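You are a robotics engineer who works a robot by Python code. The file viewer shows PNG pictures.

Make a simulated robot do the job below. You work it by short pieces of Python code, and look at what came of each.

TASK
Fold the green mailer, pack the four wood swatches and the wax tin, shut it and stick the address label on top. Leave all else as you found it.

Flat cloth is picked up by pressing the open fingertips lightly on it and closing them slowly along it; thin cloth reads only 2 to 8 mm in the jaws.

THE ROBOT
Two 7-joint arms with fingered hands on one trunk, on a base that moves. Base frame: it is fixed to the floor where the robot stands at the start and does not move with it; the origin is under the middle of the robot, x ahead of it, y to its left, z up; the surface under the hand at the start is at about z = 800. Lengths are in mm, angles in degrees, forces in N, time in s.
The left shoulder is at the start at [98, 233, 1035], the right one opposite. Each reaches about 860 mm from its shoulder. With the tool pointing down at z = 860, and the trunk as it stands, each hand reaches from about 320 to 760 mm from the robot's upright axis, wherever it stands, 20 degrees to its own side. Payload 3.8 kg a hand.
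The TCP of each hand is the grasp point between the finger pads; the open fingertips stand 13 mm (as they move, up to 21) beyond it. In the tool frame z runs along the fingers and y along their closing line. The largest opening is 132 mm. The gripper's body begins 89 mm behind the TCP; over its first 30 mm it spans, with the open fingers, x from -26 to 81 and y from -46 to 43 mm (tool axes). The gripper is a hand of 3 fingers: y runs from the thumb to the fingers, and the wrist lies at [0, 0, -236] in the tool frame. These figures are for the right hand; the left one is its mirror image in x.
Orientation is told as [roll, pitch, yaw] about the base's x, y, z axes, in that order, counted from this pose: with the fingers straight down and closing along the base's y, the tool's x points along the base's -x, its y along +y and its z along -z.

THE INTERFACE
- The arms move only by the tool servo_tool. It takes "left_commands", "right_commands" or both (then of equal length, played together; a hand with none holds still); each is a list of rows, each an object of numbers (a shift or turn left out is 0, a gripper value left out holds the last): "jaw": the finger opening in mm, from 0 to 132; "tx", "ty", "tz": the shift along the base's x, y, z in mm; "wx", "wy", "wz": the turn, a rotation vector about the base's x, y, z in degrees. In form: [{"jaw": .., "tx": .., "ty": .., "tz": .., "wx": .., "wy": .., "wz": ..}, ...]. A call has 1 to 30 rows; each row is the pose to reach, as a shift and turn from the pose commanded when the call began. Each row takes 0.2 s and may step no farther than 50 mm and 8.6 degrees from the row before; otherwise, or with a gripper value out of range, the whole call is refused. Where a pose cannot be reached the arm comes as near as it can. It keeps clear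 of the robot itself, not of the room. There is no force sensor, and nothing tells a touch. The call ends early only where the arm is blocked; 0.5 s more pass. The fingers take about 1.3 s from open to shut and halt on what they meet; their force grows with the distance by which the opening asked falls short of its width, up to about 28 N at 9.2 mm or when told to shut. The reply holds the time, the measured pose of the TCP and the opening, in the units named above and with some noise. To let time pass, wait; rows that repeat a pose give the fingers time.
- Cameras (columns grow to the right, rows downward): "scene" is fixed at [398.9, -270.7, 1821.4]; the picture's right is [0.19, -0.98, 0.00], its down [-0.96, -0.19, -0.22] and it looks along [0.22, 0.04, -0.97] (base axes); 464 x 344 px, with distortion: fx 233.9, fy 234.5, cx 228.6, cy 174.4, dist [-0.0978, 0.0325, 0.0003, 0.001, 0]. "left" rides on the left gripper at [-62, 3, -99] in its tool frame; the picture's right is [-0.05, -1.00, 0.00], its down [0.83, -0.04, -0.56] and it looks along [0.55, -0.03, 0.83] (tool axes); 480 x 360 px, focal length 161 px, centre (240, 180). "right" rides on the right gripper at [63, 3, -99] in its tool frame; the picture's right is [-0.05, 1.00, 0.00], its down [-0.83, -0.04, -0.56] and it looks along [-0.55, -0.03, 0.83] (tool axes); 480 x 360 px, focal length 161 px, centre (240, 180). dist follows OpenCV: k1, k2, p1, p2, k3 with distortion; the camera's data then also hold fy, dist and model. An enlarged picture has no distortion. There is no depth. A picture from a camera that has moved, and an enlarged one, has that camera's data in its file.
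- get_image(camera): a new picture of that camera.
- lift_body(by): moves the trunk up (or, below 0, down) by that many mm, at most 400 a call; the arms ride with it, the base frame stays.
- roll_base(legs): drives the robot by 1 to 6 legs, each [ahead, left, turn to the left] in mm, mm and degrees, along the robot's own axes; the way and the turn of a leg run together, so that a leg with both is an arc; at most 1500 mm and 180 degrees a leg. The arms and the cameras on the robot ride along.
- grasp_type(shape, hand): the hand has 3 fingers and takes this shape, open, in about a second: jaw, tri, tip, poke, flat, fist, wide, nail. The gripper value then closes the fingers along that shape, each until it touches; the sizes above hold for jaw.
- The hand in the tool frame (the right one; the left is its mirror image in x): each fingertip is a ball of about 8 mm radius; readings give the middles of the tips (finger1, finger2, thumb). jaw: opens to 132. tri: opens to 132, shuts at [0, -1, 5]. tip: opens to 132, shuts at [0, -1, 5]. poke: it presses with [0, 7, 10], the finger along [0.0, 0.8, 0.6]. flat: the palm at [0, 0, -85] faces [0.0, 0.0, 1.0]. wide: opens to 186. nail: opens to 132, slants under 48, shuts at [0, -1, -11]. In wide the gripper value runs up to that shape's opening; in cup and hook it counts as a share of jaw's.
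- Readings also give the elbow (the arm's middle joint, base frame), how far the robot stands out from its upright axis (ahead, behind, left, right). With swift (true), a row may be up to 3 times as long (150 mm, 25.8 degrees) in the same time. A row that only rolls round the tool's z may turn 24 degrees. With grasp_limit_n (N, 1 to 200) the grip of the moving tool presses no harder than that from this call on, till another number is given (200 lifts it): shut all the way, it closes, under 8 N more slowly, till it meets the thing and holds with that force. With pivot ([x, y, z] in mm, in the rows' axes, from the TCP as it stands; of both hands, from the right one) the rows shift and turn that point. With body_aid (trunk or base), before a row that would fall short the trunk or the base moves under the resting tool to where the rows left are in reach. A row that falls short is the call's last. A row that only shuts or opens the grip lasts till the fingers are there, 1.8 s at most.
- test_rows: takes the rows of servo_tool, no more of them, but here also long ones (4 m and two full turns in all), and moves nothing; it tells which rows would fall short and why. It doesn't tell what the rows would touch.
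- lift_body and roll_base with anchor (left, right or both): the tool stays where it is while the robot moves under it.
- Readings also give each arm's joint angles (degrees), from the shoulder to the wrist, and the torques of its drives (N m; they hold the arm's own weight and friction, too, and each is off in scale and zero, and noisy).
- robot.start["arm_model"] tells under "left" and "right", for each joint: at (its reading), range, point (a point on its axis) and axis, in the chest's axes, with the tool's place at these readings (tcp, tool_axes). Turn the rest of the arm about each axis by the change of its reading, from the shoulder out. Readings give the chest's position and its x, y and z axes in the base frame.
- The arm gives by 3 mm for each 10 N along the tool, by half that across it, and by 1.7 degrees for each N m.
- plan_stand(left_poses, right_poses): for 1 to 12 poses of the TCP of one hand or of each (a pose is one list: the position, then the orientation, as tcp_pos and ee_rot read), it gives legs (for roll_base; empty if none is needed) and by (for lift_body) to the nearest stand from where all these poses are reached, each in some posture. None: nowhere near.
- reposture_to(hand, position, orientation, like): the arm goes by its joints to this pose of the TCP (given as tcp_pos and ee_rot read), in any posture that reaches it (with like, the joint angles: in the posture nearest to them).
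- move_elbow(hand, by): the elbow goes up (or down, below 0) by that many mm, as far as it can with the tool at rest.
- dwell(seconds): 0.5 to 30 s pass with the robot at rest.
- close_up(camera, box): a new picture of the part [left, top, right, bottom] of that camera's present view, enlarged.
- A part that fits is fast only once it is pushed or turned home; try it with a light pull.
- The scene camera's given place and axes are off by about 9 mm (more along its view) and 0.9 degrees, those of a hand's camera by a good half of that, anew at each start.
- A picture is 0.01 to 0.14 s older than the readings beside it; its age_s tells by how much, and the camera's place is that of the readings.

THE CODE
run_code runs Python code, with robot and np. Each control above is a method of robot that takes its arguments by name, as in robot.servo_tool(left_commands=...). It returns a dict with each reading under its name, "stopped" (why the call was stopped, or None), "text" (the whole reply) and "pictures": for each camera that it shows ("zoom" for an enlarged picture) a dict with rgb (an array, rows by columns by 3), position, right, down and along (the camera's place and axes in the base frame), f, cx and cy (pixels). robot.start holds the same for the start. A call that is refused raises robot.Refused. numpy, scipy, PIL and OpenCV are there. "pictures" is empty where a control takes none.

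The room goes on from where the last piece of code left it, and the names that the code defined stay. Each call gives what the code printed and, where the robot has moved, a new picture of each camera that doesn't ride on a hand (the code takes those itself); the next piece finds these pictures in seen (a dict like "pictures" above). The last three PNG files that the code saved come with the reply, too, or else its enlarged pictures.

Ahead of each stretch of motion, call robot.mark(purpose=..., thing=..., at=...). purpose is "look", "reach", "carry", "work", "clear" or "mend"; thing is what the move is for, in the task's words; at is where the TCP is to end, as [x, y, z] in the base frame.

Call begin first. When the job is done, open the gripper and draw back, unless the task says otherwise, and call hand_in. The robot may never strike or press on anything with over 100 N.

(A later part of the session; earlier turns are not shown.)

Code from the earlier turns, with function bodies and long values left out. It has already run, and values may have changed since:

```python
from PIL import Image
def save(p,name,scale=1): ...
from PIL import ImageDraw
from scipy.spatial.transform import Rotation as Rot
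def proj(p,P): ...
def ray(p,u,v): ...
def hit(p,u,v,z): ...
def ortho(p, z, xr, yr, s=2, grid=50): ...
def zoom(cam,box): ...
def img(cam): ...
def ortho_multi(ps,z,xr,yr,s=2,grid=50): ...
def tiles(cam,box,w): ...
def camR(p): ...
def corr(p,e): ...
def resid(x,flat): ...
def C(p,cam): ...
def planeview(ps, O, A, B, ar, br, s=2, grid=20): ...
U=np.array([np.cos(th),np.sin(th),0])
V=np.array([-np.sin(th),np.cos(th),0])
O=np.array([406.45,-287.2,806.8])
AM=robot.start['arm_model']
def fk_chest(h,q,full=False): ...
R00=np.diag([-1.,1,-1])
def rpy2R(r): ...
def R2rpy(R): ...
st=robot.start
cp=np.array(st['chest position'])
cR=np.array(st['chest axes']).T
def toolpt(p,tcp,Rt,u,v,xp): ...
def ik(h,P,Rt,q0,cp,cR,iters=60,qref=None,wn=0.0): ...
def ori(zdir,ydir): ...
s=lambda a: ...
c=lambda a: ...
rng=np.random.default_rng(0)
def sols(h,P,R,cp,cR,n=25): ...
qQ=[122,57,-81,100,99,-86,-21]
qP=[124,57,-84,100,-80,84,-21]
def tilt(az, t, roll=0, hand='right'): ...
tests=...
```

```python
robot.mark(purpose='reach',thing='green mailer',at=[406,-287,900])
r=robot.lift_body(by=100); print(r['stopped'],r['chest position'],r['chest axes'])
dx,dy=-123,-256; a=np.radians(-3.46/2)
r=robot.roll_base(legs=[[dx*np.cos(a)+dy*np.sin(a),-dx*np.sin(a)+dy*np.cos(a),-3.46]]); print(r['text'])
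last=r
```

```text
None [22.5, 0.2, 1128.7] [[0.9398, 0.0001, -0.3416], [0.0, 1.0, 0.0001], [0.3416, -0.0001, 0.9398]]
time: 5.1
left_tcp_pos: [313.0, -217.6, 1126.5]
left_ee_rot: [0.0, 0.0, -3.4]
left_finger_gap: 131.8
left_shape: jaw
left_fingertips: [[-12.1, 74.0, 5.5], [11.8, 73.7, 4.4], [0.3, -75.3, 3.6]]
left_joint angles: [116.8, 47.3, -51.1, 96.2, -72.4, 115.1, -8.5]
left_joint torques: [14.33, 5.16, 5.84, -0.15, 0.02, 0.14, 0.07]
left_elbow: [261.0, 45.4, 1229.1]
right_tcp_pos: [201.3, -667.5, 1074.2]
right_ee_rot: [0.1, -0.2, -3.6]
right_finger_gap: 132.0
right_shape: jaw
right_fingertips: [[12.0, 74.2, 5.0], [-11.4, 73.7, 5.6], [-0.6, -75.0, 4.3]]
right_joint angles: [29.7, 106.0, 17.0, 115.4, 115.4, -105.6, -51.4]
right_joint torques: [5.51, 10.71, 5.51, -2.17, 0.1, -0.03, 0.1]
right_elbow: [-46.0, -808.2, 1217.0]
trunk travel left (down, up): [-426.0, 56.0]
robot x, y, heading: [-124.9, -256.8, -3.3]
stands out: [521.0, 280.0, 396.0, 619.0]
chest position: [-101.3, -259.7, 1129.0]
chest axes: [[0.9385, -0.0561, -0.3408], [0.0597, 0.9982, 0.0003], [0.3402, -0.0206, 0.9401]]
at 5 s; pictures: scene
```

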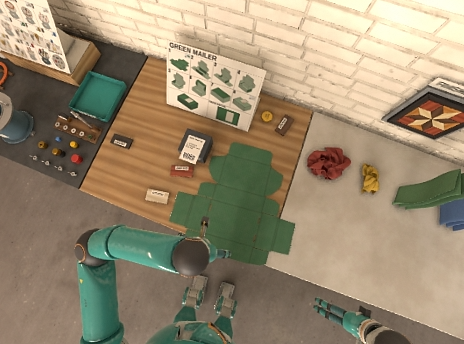

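```python
from scipy.spatial.transform import Slerp
BX={'O':O.copy(),'th':-3.46}
def RBm(): return Rot.from_euler('z',BX['th'],degrees=True).as_matrix()
def B(u,v,z): return BX['O']+RBm()@np.array([u,v,z],float)
def toB(P): return (np.asarray(P)-BX['O'])@RBm()
def BR(R): return RBm()@R
def read():
    global last
    last=robot.get_image(camera='scene'); return last
def meas(h,r=None):
    r=r or last; return np.array(r[h+'_tcp_pos']),rpy2R(r[h+'_ee_rot'])
CMD={}; JAW={'left':132,'right':132}
def sync(h): CMD[h]=meas(h)
def ang(R0,R1): return np.degrees(Rot.from_matrix(R1@R0.T).magnitude())
def plan(h,wps,start=None):
    """wps: (P,R,jaw,speed mm/row[,deg/row]); returns rows (P,R,jaw)"""
    P0,R0=start[:2] if start else CMD[h]; j0=start[2] if start else JAW[h]; rows=[]
    for w in wps:
        P,R,j,v=w[:4]; wv=w[4] if len(w)>4 else 8.0
        P=P0 if P is None else np.asarray(P,float); R=R0 if R is None else R; j=j0 if j is None else j
        n=max(1,int(np.ceil(max(np.linalg.norm(P-P0)/v,ang(R0,R)/wv)-1e-6)))
        rv=Rot.from_matrix(R@R0.T).as_rotvec()
        for k in range(1,n+1):
            a=k/n; rows.append((P0+(P-P0)*a,Rot.from_rotvec(rv*a).as_matrix()@R0,j0+(j-j0)*a))
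        P0,R0,j0=P,R,j
    return rows
def mkrows(base,rows):
    P0,R0=base; out=[]
    for P,R,j in rows:
        t=P-P0; w=np.degrees(Rot.from_matrix(R@R0.T).as_rotvec())
        out.append(dict(jaw=float(np.clip(j,0,186)),tx=float(t[0]),ty=float(t[1]),tz=float(t[2]),wx=float(w[0]),wy=float(w[1]),wz=float(w[2])))
    return out
def show(hs=('left','right')):
    for h in hs:
        P,R=meas(h); print(h,'box',toB(P).round(1),'err',((P-CMD[h][0])@RBm()).round(1),'ang',round(ang(R,CMD[h][1]),1),'gap',last[h+'_finger_gap'],'q',np.round(last[h+'_joint angles']),'tips',last[h+'_fingertips'])
def run(left=None,right=None,**kw):
    global last
    A={h:list(r) for h,r in (('left',left),('right',right)) if r}
    n=max(len(r) for r in A.values())
    for h in A: A[h]+= [A[h][-1]]*(n-len(A[h]))
    nch=int(np.ceil(n/30)); k=int(np.ceil(n/nch))
    for i in range(0,n,k):
        last=robot.servo_tool(**{h+'_commands':mkrows(CMD[h],A[h][i:i+k]) for h in A},**kw)
        for h in A: e=A[h][i:i+k][-1]; CMD[h]=(e[0],e[1]); JAW[h]=e[2]
        if last['stopped']:
            print('STOPPED',last['stopped']); show(A); return False
    extra=[l for l in last['text'].split('\n') if not l.startswith(('left_','right_','time','trunk','robot x','stands','chest'))]
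    if extra: print(extra)
    show(A); return True
def chest(): return np.array(last['chest position']),np.array(last['chest axes']).T
def sim(h,rows,q=None,every=0):
    q=np.array(last[h+'_joint angles'] if q is None else q,float); cp,cR=chest(); worst=(0,99)
    for i,(P,R,j) in enumerate(rows):
        q,e,m,el=ik(h,P,R,q,cp,cR,iters=12,wn=0.05); worst=(max(worst[0],e),min(worst[1],m))
        if every and i%every==0: print(i,q.round(0),round(e,1),round(m))
    print(h,'n',len(rows),'worst err, margin',np.round(worst,1),'end q',q.round(0)); return q
def test(left=None,right=None):
    for h,r in (('left',left),('right',right)):
        if r:
            idx=np.unique(np.linspace(0,len(r)-1,min(30,len(r))).round().astype(int))
            t=robot.test_rows(**{h+'_commands':mkrows(CMD[h],[r[i] for i in idx])})['text']
            print(h,[l for l in t.split('\n') if not l.startswith(('left_','right_','time','trunk','robot x','stands','chest'))])
rs=[read() for _ in range(4)]
for h in ('left','right'): print(np.array([r[h+'_tcp_pos']+r[h+'_ee_rot'] for r in rs])); sync(h)
Rfw=BR(tilt(0,42))
cp2,cR2=chest()
for v in (-35,-20):
  for pt in [(-200,v,60),(-150,v,-34),(-65,v,45)]:
    print(pt,[np.round(a,0) for a in ik('right',B(*pt),Rfw,qQ,cp2,cR2,wn=0.1)])
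Lr=plan('left',[(B(5,55,70),BR(tilt(0,0)),60,45)])
sim('left',Lr); test(left=Lr)
```

```text
Traceback (most recent call last):
  File "code14", line 65, in <module>
    for h in ('left','right'): print(np.array([r[h+'_tcp_pos']+r[h+'_ee_rot'] for r in rs])); sync(h)
                                               ~^^^^^^^^^^^^^^
KeyError: 'left_tcp_pos'
at 5 s; pictures: none, as the robot has not moved
```

```python
print(rs[0].keys(), rs[0]['text'])
last=r
print(last['time'])
for h in ('left','right'): sync(h)
Rfw=BR(tilt(0,42))
cp2,cR2=chest()
for v in (-35,-20):
  for pt in [(-200,v,60),(-150,v,-34),(-65,v,45)]:
    print(pt,[np.round(a,0) for a in ik('right',B(*pt),Rfw,qQ,cp2,cR2,wn=0.1)])
Lr=plan('left',[(B(5,55,70),BR(tilt(0,0)),60,45)])
sim('left',Lr); test(left=Lr)
```

```text
dict_keys(['stopped', 'text', 'taken', 'pictures']) taken
5.1
(-200, -35, 60) [array([ 130.,   18., -112.,  144.,   52.,  -92.,   70.]), np.float64(0.0), np.float64(0.0), array([ 236., -436., 1231.])]
(-150, -35, -34) [array([ 103.,   26., -112.,  130.,   30.,  -96.,   49.]), np.float64(0.0), np.float64(14.0), array([ 249., -519., 1088.])]
(-65, -35, 45) [array([ 109.,   39., -101.,  126.,   40.,  -87.,   32.]), np.float64(0.0), np.float64(18.0), array([ 245., -573., 1152.])]
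(-200, -20, 60) [array([ 130.,   17., -111.,  141.,   54.,  -91.,   69.]), np.float64(0.0), np.float64(3.0), array([ 234., -424., 1231.])]
(-150, -20, -34) [array([ 104.,   23., -112.,  127.,   32.,  -95.,   51.]), np.float64(0.0), np.float64(17.0), array([ 251., -500., 1094.])]
(-65, -20, 45) [array([ 111.,   36., -101.,  124.,   41.,  -86.,   33.]), np.float64(0.0), np.float64(20.0), array([ 248., -556., 1155.])]
left n 7 worst err, margin [0.  8.5] end q [109.  42. -86.  84. -83.  79. -26.]
left ['every row is in reach', 'left fingertips at the last pose, as now bent (base frame): [[431.0, -158.0, 872.0], [407.0, -157.0, 872.0], [410.0, -306.0, 873.0]]']
at 5 s; pictures: scene
```

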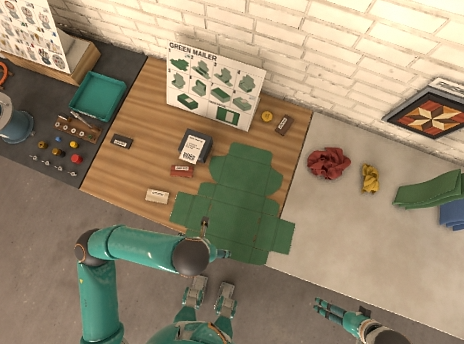

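```python
def read():
    global last
    last=robot.test_rows(left_commands=[dict(tx=0)]) if False else last
robot.mark(purpose='reach',thing='green mailer (hold its base down)',at=B(5,55,13).tolist())
run(left=Lr)
L1=img('left'); TL1=tiles('left',[40,0,440,240],160)
save(L1,'a.png',2)
planeview([C(p,'left') for p in [L1]+TL1],B(0,0,0),U,V,(-160,120),(-200,280),2.5,20).save('b.png')
```

```text
["left joints allow a turn about the tool's z of: [140.0, -190.0]"]
left box [ 4.  54.4 71.2] err [-1.  -0.6  1.2] ang 0.1 gap 63.1 q [102.  41. -75.  84. -91.  87. -25.] tips [[-11.7, 36.7, 5.1], [12.4, 38.0, 4.8], [0.0, -42.0, 3.9]]
at 7 s; pictures: scene, a.png, b.png
```

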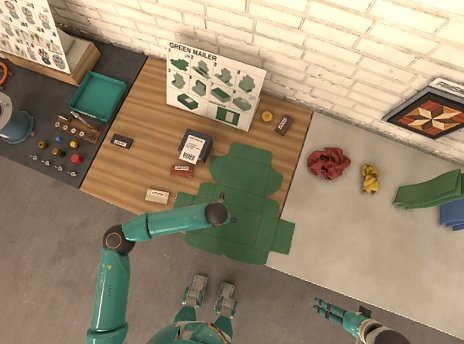

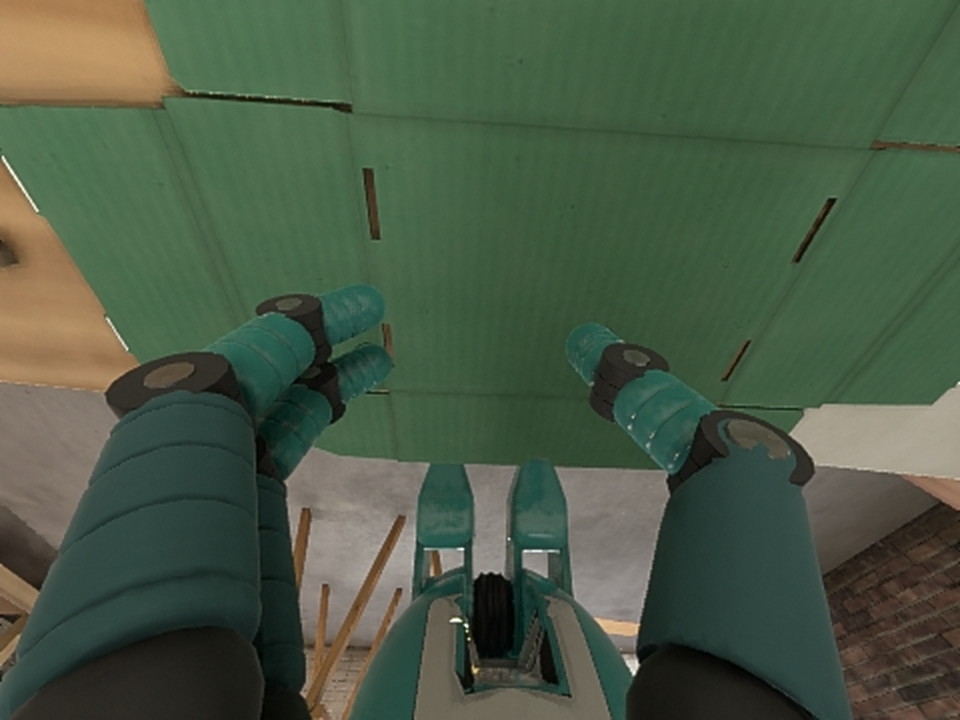

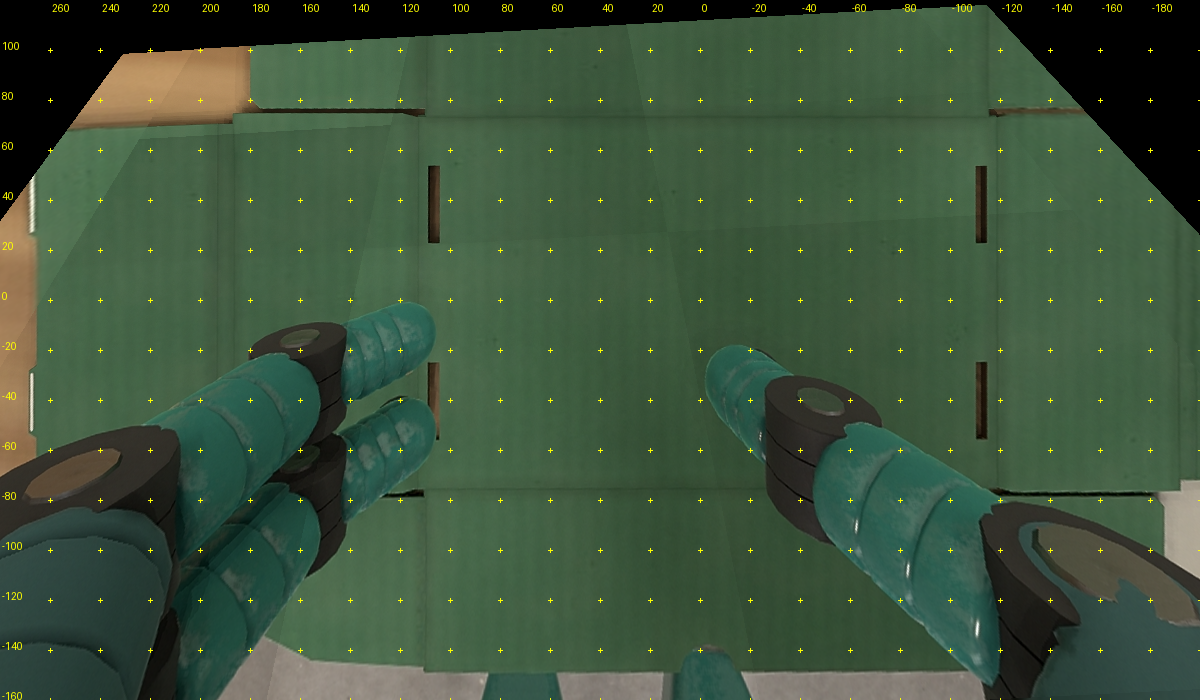

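```python
robot.mark(purpose='reach',thing='green mailer front wall',at=B(-170,-60,60).tolist())
Pt=B(-170,-90,100); cp2,cR2=chest()
q,e,m,el=ik('right',Pt,Rfw,qQ,cp2,cR2,wn=0.1); print(q.round(0),e,m)
last=robot.reposture_to(hand='right',position=Pt.tolist(),orientation=R2rpy(Rfw).tolist(),like=q.tolist())
print(last['stopped']); CMD['right']=(Pt,Rfw); show()
print(last['left_joint torques'])
save(img('right'),'a.png',2)
```

```text
[ 126.   40. -109.  144.   48.  -93.   55.] 57.954540426617314 0.0
Traceback (most recent call last):
  File "code17", line 5, in <module>
    last=robot.reposture_to(hand='right',position=Pt.tolist(),orientation=R2rpy(Rfw).tolist(),like=q.tolist())
Refused: it found no way there; nothing moved
at 7 s; pictures: scene
```

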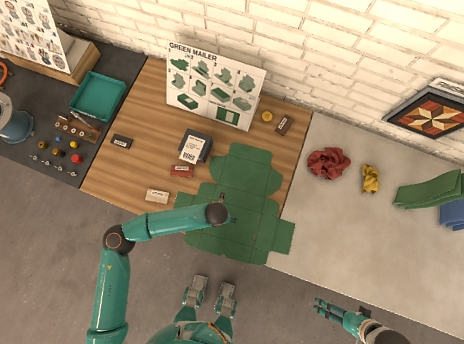

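```python
for pt,t in [((-150,-70,90),20),((-150,-100,90),15),((-160,-60,80),25),((-170,-50,40),35),((-180,-35,0),42)]:
    print(pt,t,[np.round(a,0) for a in ik('right',B(*pt),BR(tilt(0,t)),qQ,cp2,cR2,wn=0.1)])
Pt=B(-150,-80,90); Rt_=BR(tilt(0,18))
q,e,m,el=ik('right',Pt,Rt_,qQ,cp2,cR2,wn=0.1); print(q.round(0),e,m)
last=robot.reposture_to(hand='right',position=Pt.tolist(),orientation=R2rpy(Rt_).tolist(),like=q.tolist())
print(last['stopped']); CMD['right']=(Pt,Rt_); show()
print(last['left_joint torques'])
save(img('right'),'a.png',2)
```

```text
(-150, -70, 90) 20 [array([116.,  51., -91., 136.,  71., -80.,  24.]), np.float64(0.0), np.float64(8.0), array([ 220., -625., 1208.])]
(-150, -100, 90) 15 [array([112.,  58., -88., 136.,  76., -78.,  15.]), np.float64(0.0), np.float64(8.0), array([ 201., -663., 1202.])]
(-160, -60, 80) 25 [array([117.,  46., -95., 139.,  64., -82.,  33.]), np.float64(0.0), np.float64(5.0), array([ 231., -597., 1208.])]
(-170, -50, 40) 35 [array([ 117.,   33., -107.,  141.,   47.,  -89.,   51.]), np.float64(0.0), np.float64(3.0), array([ 249., -534., 1183.])]
(-180, -35, 0) 42 [array([ 115.,   20., -116.,  136.,   39.,  -96.,   63.]), np.float64(0.0), np.float64(8.0), array([ 253., -467., 1149.])]
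[114.  53. -90. 136.  73. -79.  21.] 1.4493995140920872e-07 7.903617920198656
None
left box [ 4.1 55.  71.6] err [-0.9  0.   1.6] ang 0.1 gap 59.5 q [103.  42. -75.  84. -90.  87. -25.] tips [[-11.7, 36.7, 5.1], [12.4, 38.0, 4.8], [-0.3, -39.1, 3.3]]
right box [-149.   -80.2   90.8] err [ 1.  -0.2  0.8] ang 0.3 gap 132.0 q [114.  54. -88. 136.  74. -81.  20.] tips [[12.0, 74.2, 5.0], [-11.4, 73.7, 5.6], [-0.6, -75.0, 4.3]]
[16.07, 5.47, 6.42, 0.65, 0.07, 0.12, 0.02]
at 11 s; pictures: scene, a.png
```

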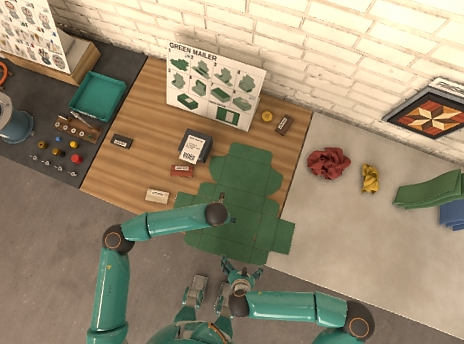

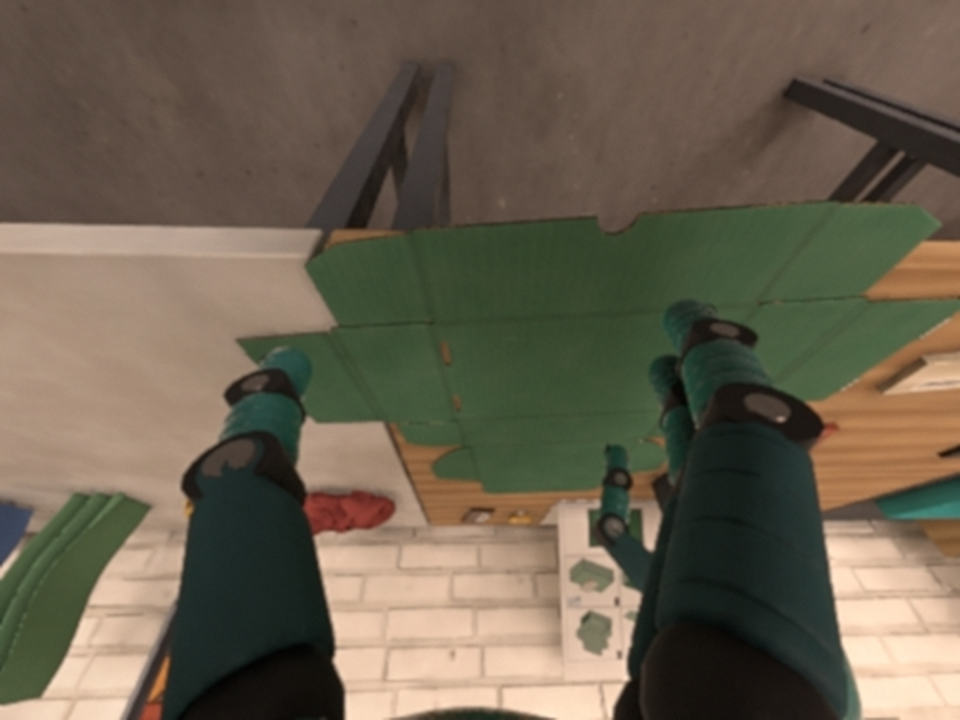

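```python
robot.mark(purpose='reach',thing='green mailer front wall',at=B(-178,-35,-7).tolist())
Lr=plan('left',[(B(5,55,28),None,60,12),(B(5,55,14),None,60,4)])
Rr=plan('right',[(B(-170,-45,45),BR(tilt(0,34)),30,25),(B(-180,-35,-5),Rfw,0,15)])
sim('right',Rr); test(right=Rr)
run(left=Lr,right=Rr); print(last['left_joint torques'])
R2=img('right'); save(R2,'a.png',2); save(img('left'),'b.png',2)
```

```text
right n 7 worst err, margin [0.  3.5] end q [ 112.   21. -114.  136.   38.  -98.   60.]
right ["right hand would fall short: row 4, 5, 6, 7 (row 4: the arm would meet the robot's body; short by 9.0 mm and 1.0 degrees; the last pose is in reach with the trunk moved by 50.0 mm; with body_aid the robot looks for a place from which the rows are in reach)", 'right fingertips at the last pose, as now bent (base frame): [[224.0, -237.0, 790.0], [241.0, -238.0, 806.0], [223.0, -386.0, 799.0]]']
["right hand out of reach, approached as far as the arm can: row 4 (row 4: the arm would meet the robot's body; short by 10.0 mm and 1.0 degrees)", "left joints allow a turn about the tool's z of: [140.0, -200.0]", "right joints allow a turn about the tool's z of: [150.0, -280.0]"]
left box [ 4.7 56.2 28. ] err [-0.3  1.2 14. ] ang 0.1 gap 59.5 q [100.  40. -77.  83. -93.  83. -26.] tips [[-11.7, 36.7, 5.1], [12.4, 38.0, 4.8], [-0.3, -39.1, 3.3]]
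right box [-169.5  -44.7   40.6] err [10.5 -9.7 45.6] ang 7.3 gap 73.2 q [109.  35. -99. 140.  47. -96.  44.] tips [[12.1, 38.5, 4.4], [-12.5, 38.9, 5.6], [-0.1, -48.7, 5.1]]
[16.37, 5.75, 6.36, 1.56, -0.02, 0.07, 0.13]
at 13 s; pictures: scene, a.png, b.png
```

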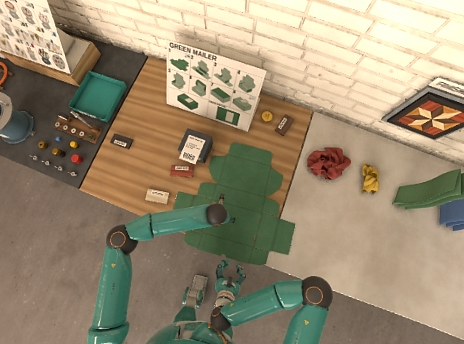

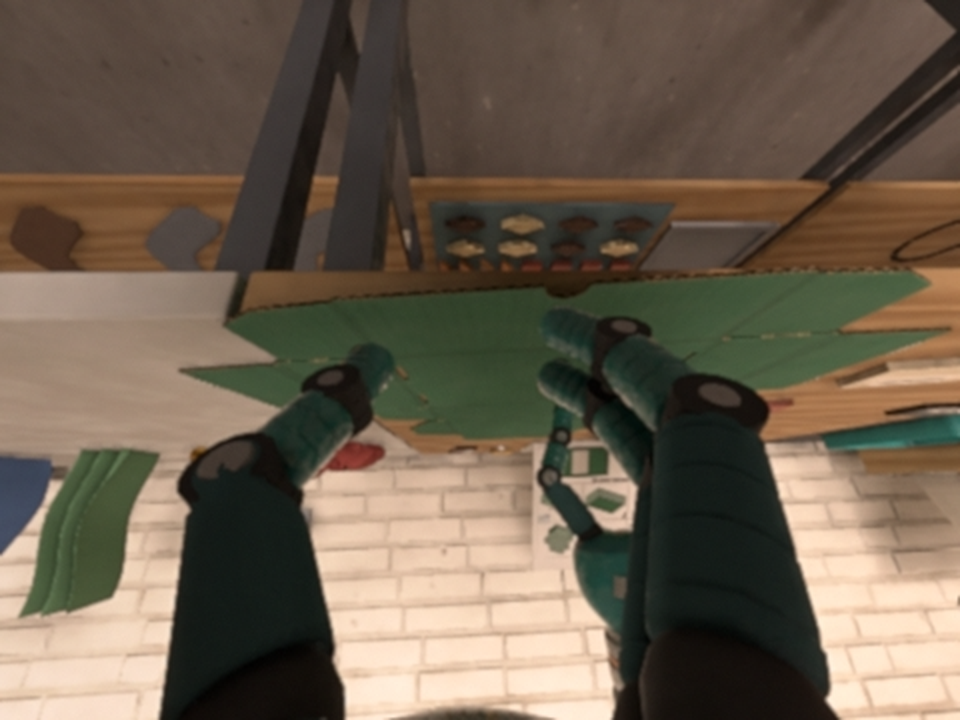

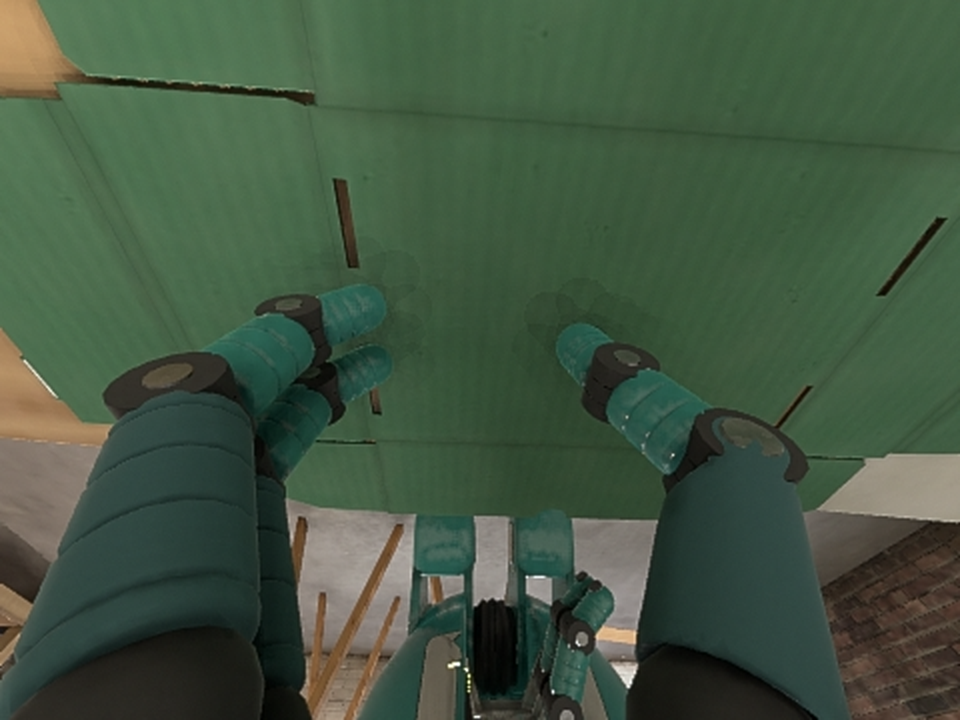

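```python
def test(left=None,right=None):
    ok=True
    for h,r in (('left',left),('right',right)):
        if r:
            idx=np.unique(np.linspace(0,len(r)-1,min(30,len(r))).round().astype(int))
            t=robot.test_rows(**{h+'_commands':mkrows(CMD[h],[r[i] for i in idx])})['text']
            if 'every row is in reach' not in t:
                ok=False; print(h,[l for l in t.split('\n') if 'short' in l])
    return ok
def run(left=None,right=None,check=True,**kw):
    global last
    if check and not test(left,right): print('NOT RUN'); return False
    A={h:list(r) for h,r in (('left',left),('right',right)) if r}
    n=max(len(r) for r in A.values())
    for h in A: A[h]+= [A[h][-1]]*(n-len(A[h]))
    nch=int(np.ceil(n/30)); k=int(np.ceil(n/nch))
    for i in range(0,n,k):
        last=robot.servo_tool(**{h+'_commands':mkrows(CMD[h],A[h][i:i+k]) for h in A},**kw)
        for h in A: e=A[h][i:i+k][-1]; CMD[h]=(e[0],e[1]); JAW[h]=e[2]
        extra=[l for l in last['text'].split('\n') if not l.startswith(('left_','right_','time','trunk','robot x','stands','chest')) and 'joints allow' not in l]
        if extra: print(extra)
        if last['stopped'] or 'out of reach' in last['text']:
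            print('STOPPED',last['stopped'],'chunk from',i); show(A); return False
    show(A); return True
last=robot.lift_body(by=50,anchor='both'); print(last['stopped'],last['chest position'],last['chest axes'])
CMD['left']=(B(5,55,28),CMD['left'][1]); sync('right'); JAW['right']=30; show()
def tipTCP(tip,R,off): return np.asarray(tip)-R@np.asarray(off,float)
offR=(-12,0,5)
Rr=plan('right',[(B(-180,-35,-5),Rfw,0,15),(B(-156.3,-35,-31.6),None,0,12)])
print(test(right=Rr))
```

```text
None [-100.3, -259.9, 1127.4] [[0.9366, -0.056, -0.3458], [0.0597, 0.9982, 0.0], [0.3452, -0.0207, 0.9383]]
left box [ 4.5 56.4 27.9] err [-0.5  1.4 -0.1] ang 0.1 gap 59.5 q [100.  40. -77.  83. -93.  83. -26.] tips [[-11.7, 36.7, 5.1], [12.4, 38.0, 4.8], [-0.3, -39.1, 3.3]]
right box [-169.5  -44.7   40.6] err [0. 0. 0.] ang 0.0 gap 20.8 q [109.  35. -98. 140.  47. -96.  44.] tips [[11.8, 19.1, 5.4], [-11.9, 19.2, 5.6], [0.3, -20.5, 4.0]]
right ["right hand would fall short: row 1, 2, 3, 4, 5, 6, 7 (row 1: the arm would meet the robot's body; short by 12.0 mm and 2.0 degrees; another posture of the arm reaches the last pose; with body_aid the robot looks for a place from which the rows are in reach)"]
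False
at 13 s; pictures: scene
```

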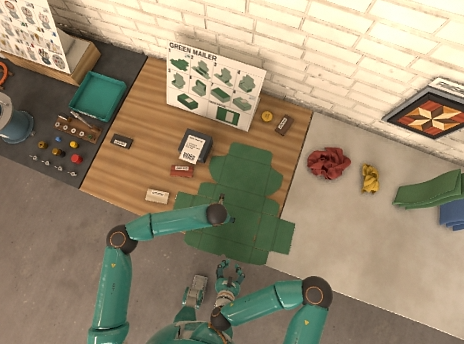

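```python
print([l for l in last['text'].split('\n') if not l.startswith(('left_','right_'))])
for t,az,v in [(35,0,-35),(32,0,-35),(38,20,-35),(42,30,-35),(36,15,-35)]:
    R_=BR(tilt(az,t,az))
    Rr=plan('right',[(B(-172,v,-5),R_,0,15),(B(-154,v,-33),None,0,12)])
    print(t,az,test(right=Rr))
```

```text
['time: 13.2', 'right hand out of reach, approached as far as the arm can: row 1', 'trunk travel left (down, up): [-426.0, 55.0]', 'robot x, y, heading: [-124.9, -256.9, -3.3]', 'stands out: [624.0, 280.0, 380.0, 352.0]', 'chest position: [-100.3, -259.9, 1127.4]', 'chest axes: [[0.9366, -0.056, -0.3458], [0.0597, 0.9982, 0.0], [0.3452, -0.0207, 0.9383]]']
right ["right hand would fall short: row 1, 2, 3, 4, 5, 6, 7 (row 1: the arm would meet the robot's body; short by 11.0 mm and 0.0 degrees; another posture of the arm reaches the last pose; with body_aid the robot looks for a place from which the rows are in reach)"]
35 0 False
right ["right hand would fall short: row 1, 2, 3, 4, 5, 6 (row 1: the arm would meet the robot's body; short by 10.0 mm and 1.0 degrees; another posture of the arm reaches the last pose; with body_aid the robot looks for a place from which the rows are in reach)"]
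32 0 False
right ["right hand would fall short: row 1, 2, 3, 4, 5, 6 (row 1: the arm would meet the robot's body; short by 11.0 mm and 5.0 degrees; another posture of the arm reaches the last pose; with body_aid the robot looks for a place from which the rows are in reach)"]
38 20 False
right ["right hand would fall short: row 1, 2, 3, 4, 5, 6, 7 (row 1: the arm would meet the robot's body; short by 11.0 mm and 7.0 degrees; another posture of the arm reaches the last pose; with body_aid the robot looks for a place from which the rows are in reach)"]
42 30 False
right ["right hand would fall short: row 1, 2, 3, 4, 5, 6 (row 1: the arm would meet the robot's body; short by 11.0 mm and 4.0 degrees; another posture of the arm reaches the last pose; with body_aid the robot looks for a place from which the rows are in reach)"]
36 15 False
at 13 s; pictures: scene
```

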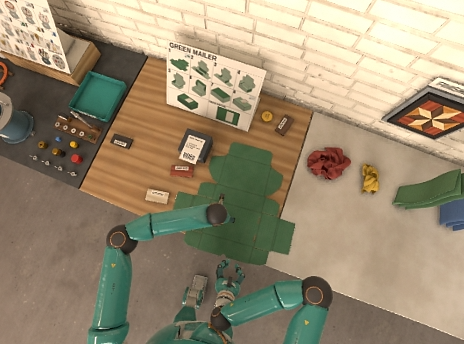

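```python
last=robot.roll_base(legs=[[-70,0,0]],anchor='both'); print([l for l in last['text'].split('\n') if not l.startswith(('left_','right_'))]); show()
```

```text
['time: 15.5', 'trunk travel left (down, up): [-426.0, 55.0]', 'robot x, y, heading: [-197.2, -252.3, -3.5]', 'stands out: [694.0, 280.0, 332.0, 379.0]', 'chest position: [-173.3, -254.3, 1128.9]', 'chest axes: [[0.9389, -0.0576, -0.3393], [0.0613, 0.9981, 0.0], [0.3387, -0.0208, 0.9407]]']
left box [ 2.4 56.1 28.2] err [-2.6  1.1  0.2] ang 0.1 gap 59.5 q [101.  31. -77.  58. -92.  83. -41.] tips [[-11.7, 36.7, 5.1], [12.4, 38.0, 4.8], [-0.3, -39.1, 3.3]]
right box [-172.4  -44.9   40.7] err [-2.9 -0.2  0.1] ang 0.1 gap 22.0 q [109.  41. -99. 130.  47. -85.  32.] tips [[11.8, 19.1, 5.4], [-11.9, 19.2, 5.6], [0.3, -20.5, 4.0]]
at 16 s; pictures: scene
```

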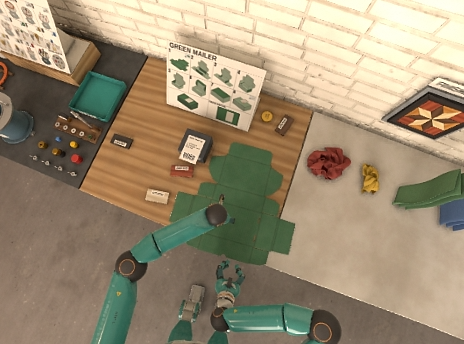

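```python
sync('left'); sync('right'); print(last['left_joint torques'])
Lr=plan('left',[(B(5,55,20),BR(tilt(0,0)),60,6),(B(5,55,14),None,60,2)])
Rr=plan('right',[(B(-180,-35,-5),Rfw,0,12)])
run(left=Lr,right=Rr); print(last['left_joint torques'])
R2=img('right'); save(R2,'a.png',2); save(zoom('left',[150,130,330,265]),'b.png',2)
```

```text
[18.45, 5.77, 5.56, 1.46, 0.01, 0.1, 0.11]
left box [ 5.1 56.6 14.2] err [0.1 1.6 0.2] ang 0.1 gap 59.5 q [100.  30. -77.  56. -92.  82. -42.] tips [[-11.7, 36.7, 5.1], [12.4, 38.0, 4.8], [-0.3, -39.1, 3.3]]
right box [-179.9  -35.9   -6.9] err [ 0.1 -0.9 -1.9] ang 0.2 gap 0.1 q [ 103.   33. -105.  128.   32.  -92.   39.] tips [[12.2, 5.6, 5.5], [-12.4, 4.8, 5.2], [0.2, -8.1, 3.9]]
[18.37, 5.77, 5.35, 1.2, 0.02, 0.09, 0.06]
at 17 s; pictures: scene, a.png, b.png
```

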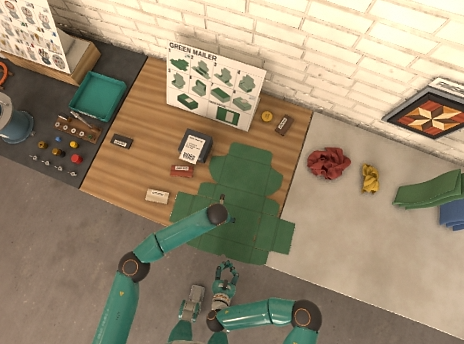

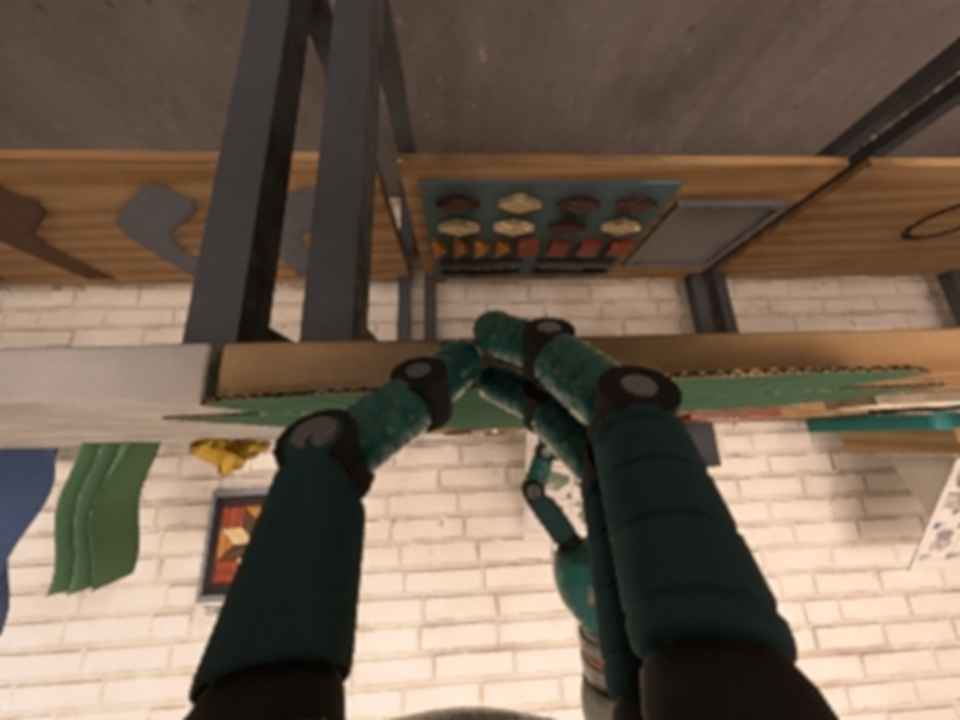

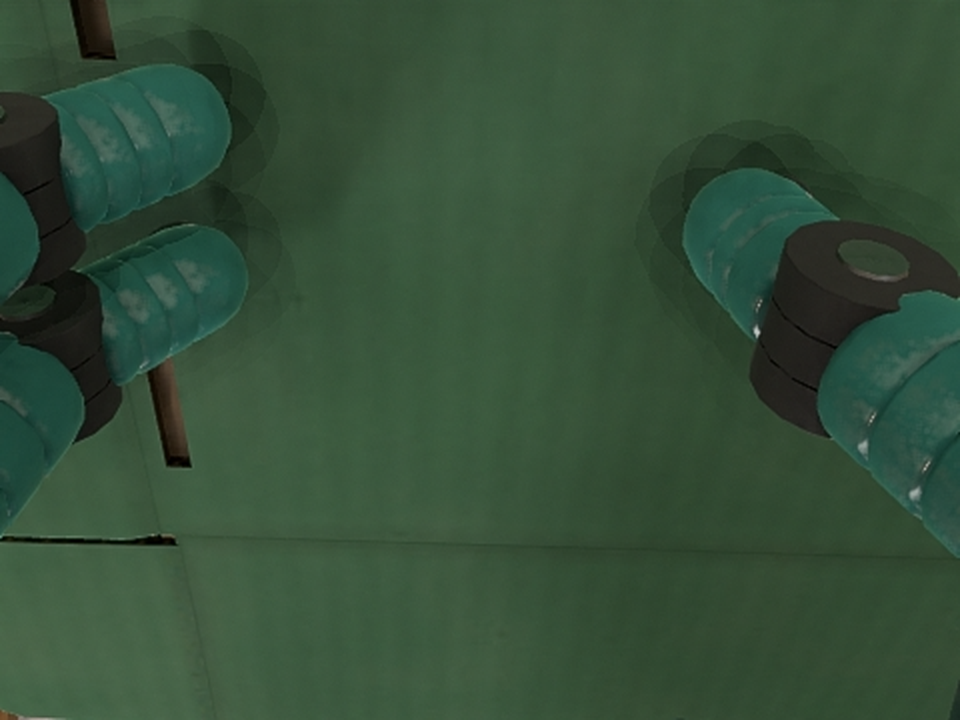

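```python
def force(h,tau0,r=None):
    r=r or last; cp,cR=chest(); p,R,pts,axs=fk_chest(h,r[h+'_joint angles'],True)
    J=np.cross(axs,(p-pts)/1000); d=np.array(r[h+'_joint torques'])-np.array(tau0)
    F=-np.linalg.lstsq(J,d,rcond=None)[0]; return ((cR@F)@RBm()).round(1)
tL0=last['left_joint torques']
Lr=plan('left',[(B(5,55,10),None,60,1.5)])
Rr=plan('right',[(B(-156.3,-35,-31),Rfw,0,10)])
run(left=Lr,right=Rr); print(last['left_joint torques'],force('left',tL0))
R2=img('right'); save(R2,'a.png',2); save(zoom('right',[170,130,330,250]),'b.png',2)
```

```text
left box [ 5.9 55.4 10.4] err [0.9 0.4 0.4] ang 0.1 gap 59.5 q [100.  29. -77.  56. -92.  82. -43.] tips [[-11.7, 36.7, 5.1], [12.4, 38.0, 4.8], [-0.3, -39.1, 3.3]]
right box [-156.2  -37.4  -32.5] err [ 0.1 -2.4 -1.5] ang 0.2 gap 0.1 q [ 101.   33. -108.  122.   29.  -87.   38.] tips [[11.8, 1.5, 2.6], [-11.4, 1.6, 2.9], [0.1, -1.1, 1.5]]
[18.53, 5.51, 5.4, 1.08, 0.01, 0.08, 0.07] [-0.3  0.4  0.1]
at 18 s; pictures: scene, a.png, b.png
```

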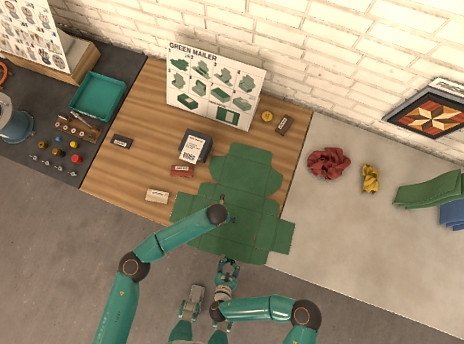

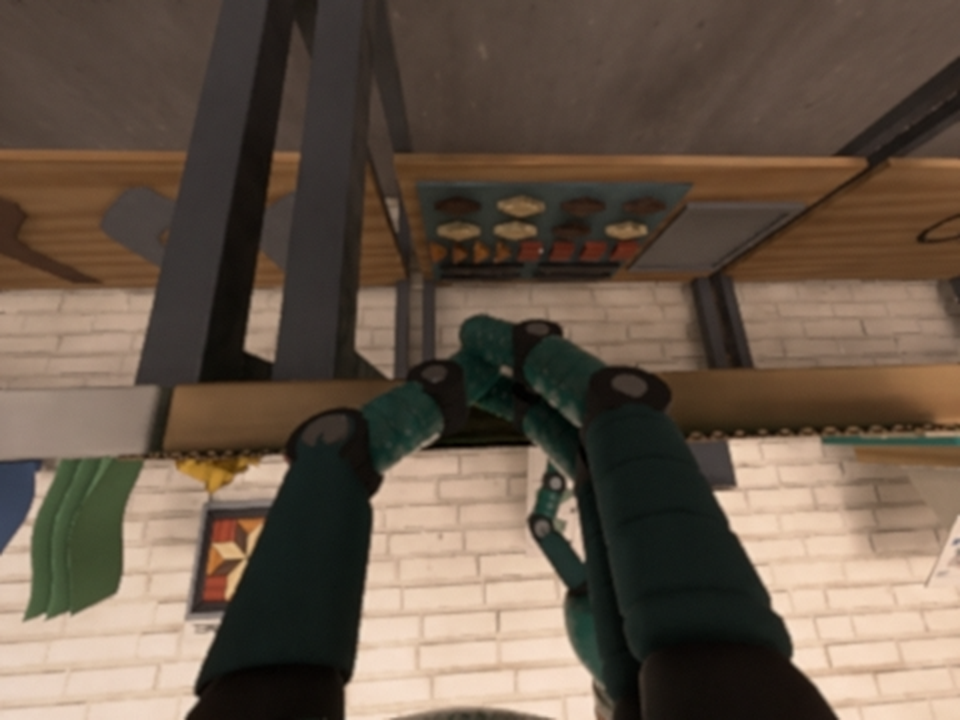

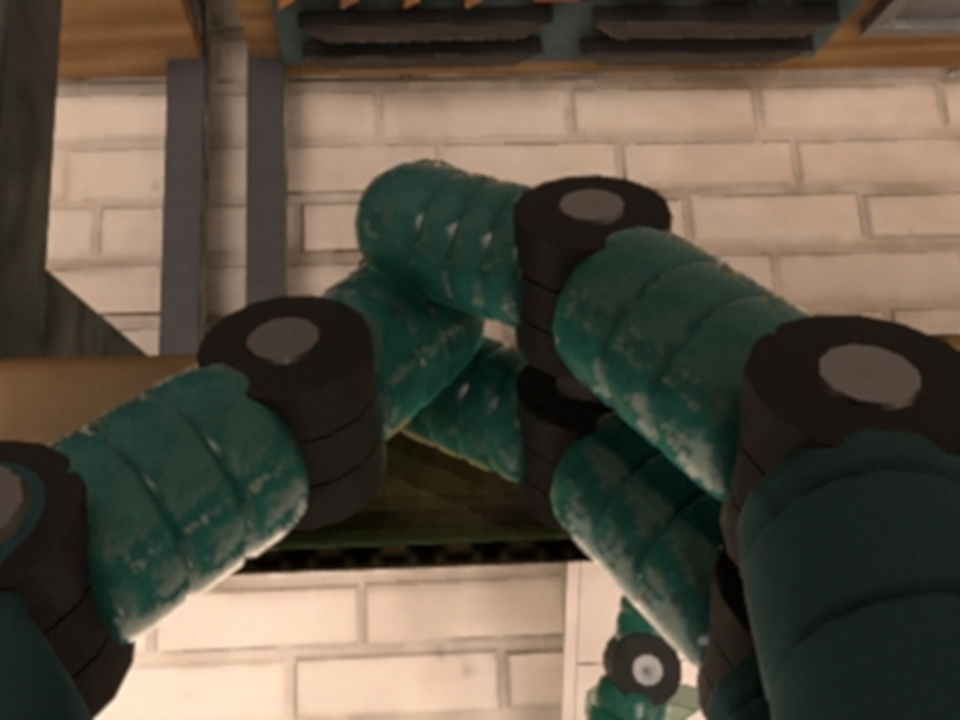

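```python
def hitplane(p,u,v,P0,n):
    d=ray(p,u,v); return p['position']+d*((np.asarray(P0)-p['position'])@n)/(d@n)
Z=zoom('right',[170,130,330,250])
for cc in (Z,C(Z,'right')):
    print(toB(cc['position']).round(1),[toB(hitplane(cc,u/2,v/2,B(-146,0,0),U)).round(1) for u,v in [(400,568),(400,545)]])
```

```text
[-271.1  -33.    -1.8] [array([-146. ,  -40.4,    1. ]), array([-146. ,  -40.3,   -1.8])]
[-268.3  -29.4   -1. ] [array([-146. ,  -37.6,    1.7]), array([-146. ,  -37.5,   -1. ])]
at 18 s; pictures: 107_zoom.png
```

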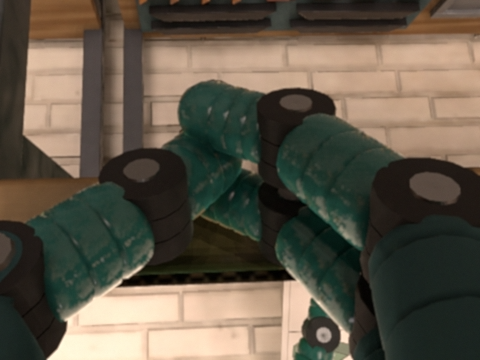

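```python
run(left=plan('left',[(B(5,55,6),None,60,1.4)])); print(last['left_joint torques'],force('left',tL0))
save(zoom('left',[150,130,330,265]),'b.png',2)
```

```text
left box [ 5.9 55.   9.9] err [ 0.9 -0.   3.9] ang 0.3 gap 59.7 q [100.  29. -77.  56. -93.  82. -42.] tips [[-11.7, 36.7, 5.1], [12.4, 38.0, 4.8], [-0.3, -39.1, 3.3]]
[15.0, 4.99, 3.72, 1.57, 0.45, 0.1, 0.18] [ 1.3 -0.2  5.4]
at 19 s; pictures: scene, b.png
```

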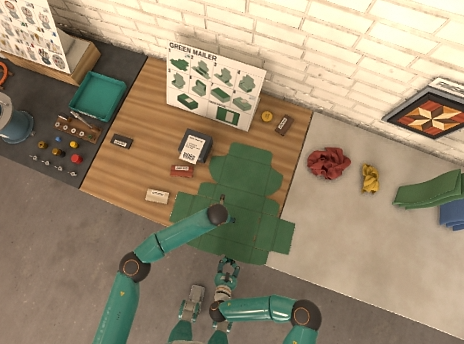

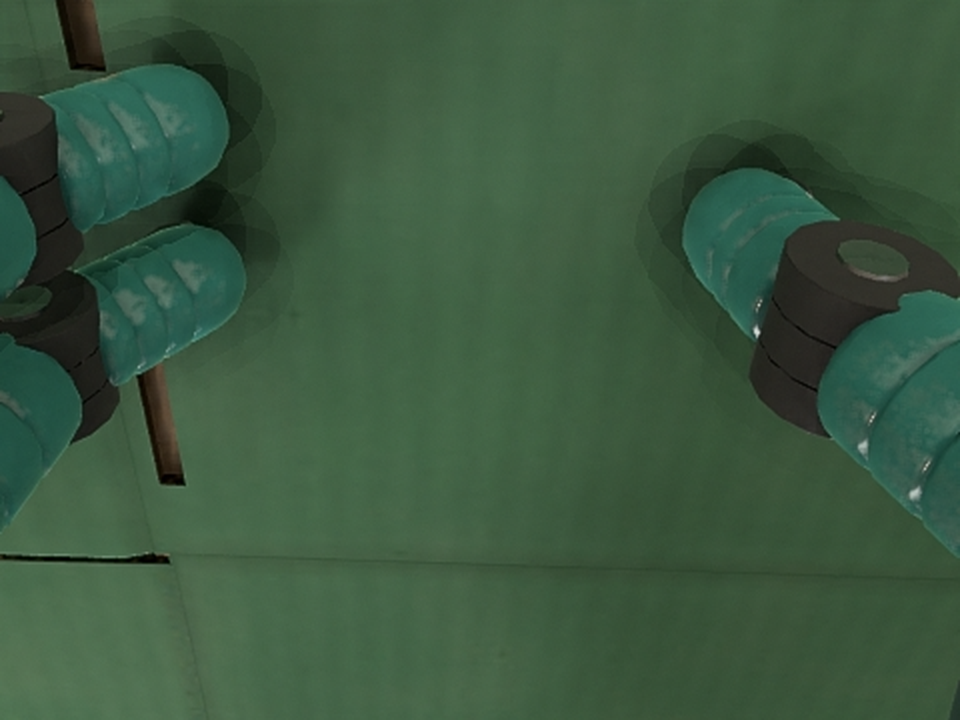

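```python
BX['O'][2]=803.3
offR=(-11.5,1.5,2.8)
def fw_tip(th,v=-35):
    if th<=48: u,z=-73.5-73*c(th)+5, -2.8+73*s(th)-21
    else: u,z=-73.5-55*c(th)-9.5*s(th), -1.4+55*s(th)-9.5*c(th)
    return B(u,v,z)
print(toB(CMD['right'][0]+Rfw@np.array(offR)),[toB(fw_tip(t)).round(0) for t in (0,20,40,48,50,70,90,105)])
robot.mark(purpose='work',thing='green mailer front wall',at=tipTCP(fw_tip(105),Rfw,offR).tolist())
Rr=[(tipTCP(fw_tip(t),Rfw,offR),Rfw,0) for t in (2,8,16,25,35,45,55,65,75,85,93,100,105)]
run(right=Rr); show(['left'])
F1=img('left'); save(F1,'a.png',2); FZ=zoom('scene',[170,205,290,295]); save(FZ,'b.png',2); save(img('right'),'c.png',2)
```

```text
[-145.88026881  -33.5         -21.88580354] [array([-142.,  -35.,  -24.]), array([-137.,  -35.,    1.]), array([-124.,  -35.,   23.]), array([-117.,  -35.,   30.]), array([-116.,  -35.,   35.]), array([-101.,  -35.,   47.]), array([-83., -35.,  54.]), array([-68., -35.,  54.])]
right box [-81.2 -36.3  48.6] err [-2.3  0.2  0. ] ang 0.2 gap 0.1 q [ 110.   40. -101.  116.   41.  -78.   24.] tips [[11.8, 1.5, 2.6], [-12.0, -0.5, 3.3], [0.1, -1.1, 1.5]]
left box [ 6.  55.5 14.5] err [1.  0.5 5. ] ang 0.4 gap 60.1 q [100.  29. -78.  55. -93.  82. -43.] tips [[-11.7, 36.7, 5.1], [12.2, 36.7, 4.6], [-0.3, -39.1, 3.3]]
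at 22 s; pictures: scene, a.png, b.png, c.png
```

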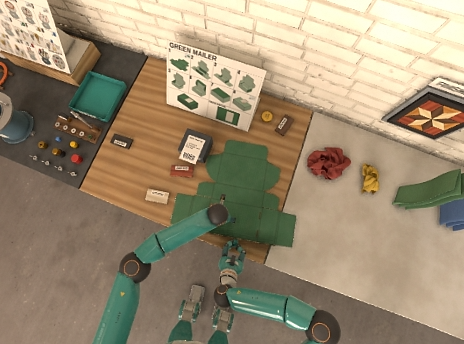

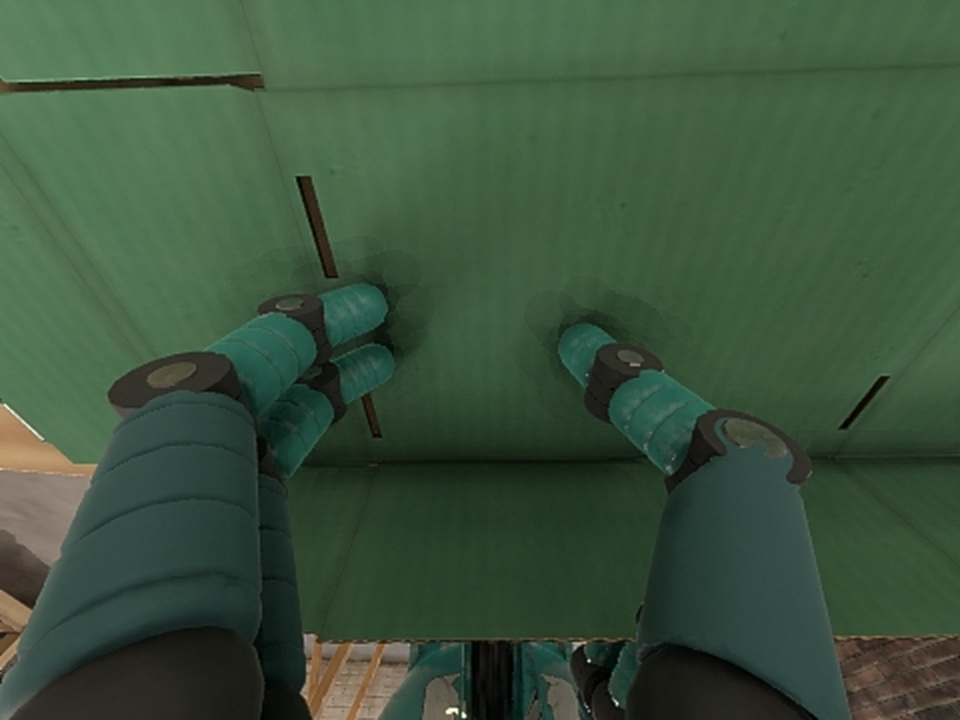

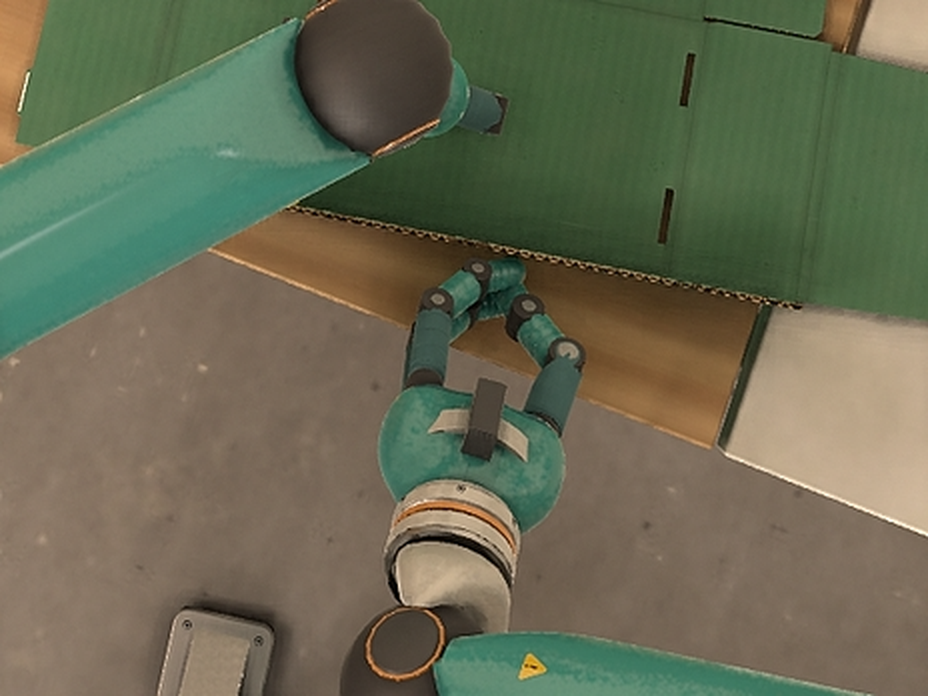

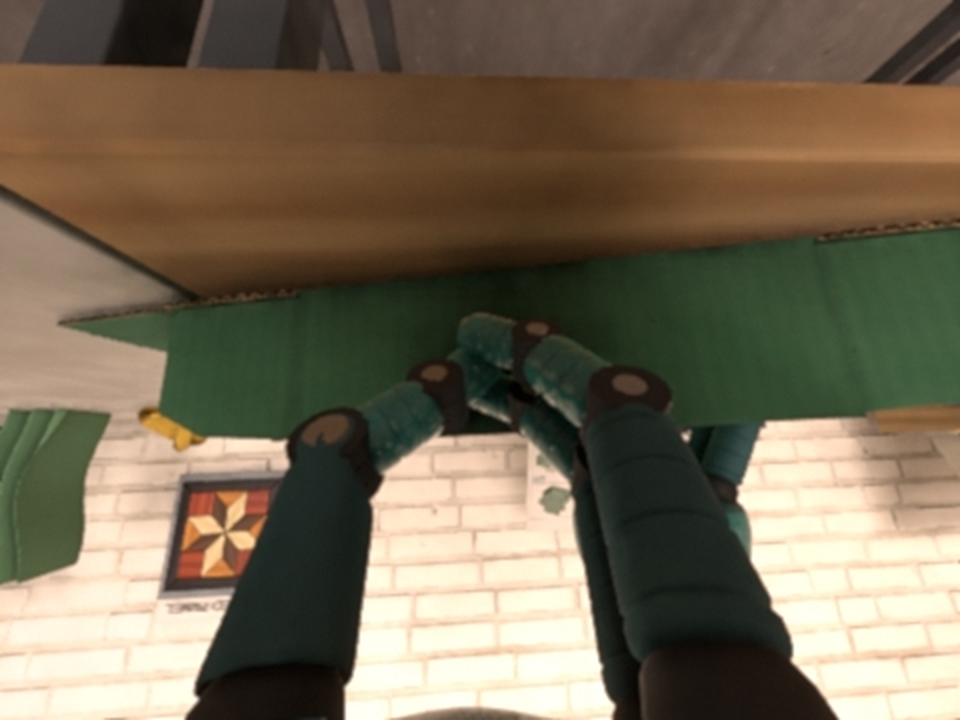

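```python
def sphere_outline(p,P,r=8):
    d=P-p['position']; L=np.linalg.norm(d); d/=L; a=np.cross(d,[0.3,0.5,0.8]); a/=np.linalg.norm(a); b=np.cross(d,a)
    t=np.linspace(0,2*np.pi,40)[:,None]; return proj(p,P+r*(np.cos(t)*a+np.sin(t)*b))
def tipsW(h,r=None):
    r=r or last; P,R=meas(h,r); return P+np.array(r[h+'_fingertips'])@R.T
def draw(p,lines,scale=2,cols=None):
    im=Image.fromarray(p['rgb']).resize((int(p['rgb'].shape[1]*scale),int(p['rgb'].shape[0]*scale)),Image.LANCZOS); d=ImageDraw.Draw(im)
    for i,l in enumerate(lines):
        l=(np.asarray(l)+0.5)*scale-0.5
        for a,b in zip(l[:-1],l[1:]):
            if a[0]>-5000 and b[0]>-5000 and abs(a).max()<2e4 and abs(b).max()<2e4: d.line([tuple(a),tuple(b)],fill=(cols[i] if cols else (255,255,0)),width=1)
    return im
ZL=zoom('left',[170,130,320,215]); ZR=zoom('right',[205,145,295,212]); ZS=zoom('scene',[215,232,255,262])
calr=last
for n,Z,h,cam in (('a',ZL,'left','left'),('b',ZR,'right','right'),('c',ZS,'right','scene')):
    T=tipsW(h); draw(Z,[sphere_outline(Z,t) for t in T]+[sphere_outline(C(Z,cam),t) for t in T],2.5,[(255,0,0)]*3+[(255,255,0)]*3).save(n+'.png')
```

```text
at 22 s; pictures: a.png, b.png, c.png
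```

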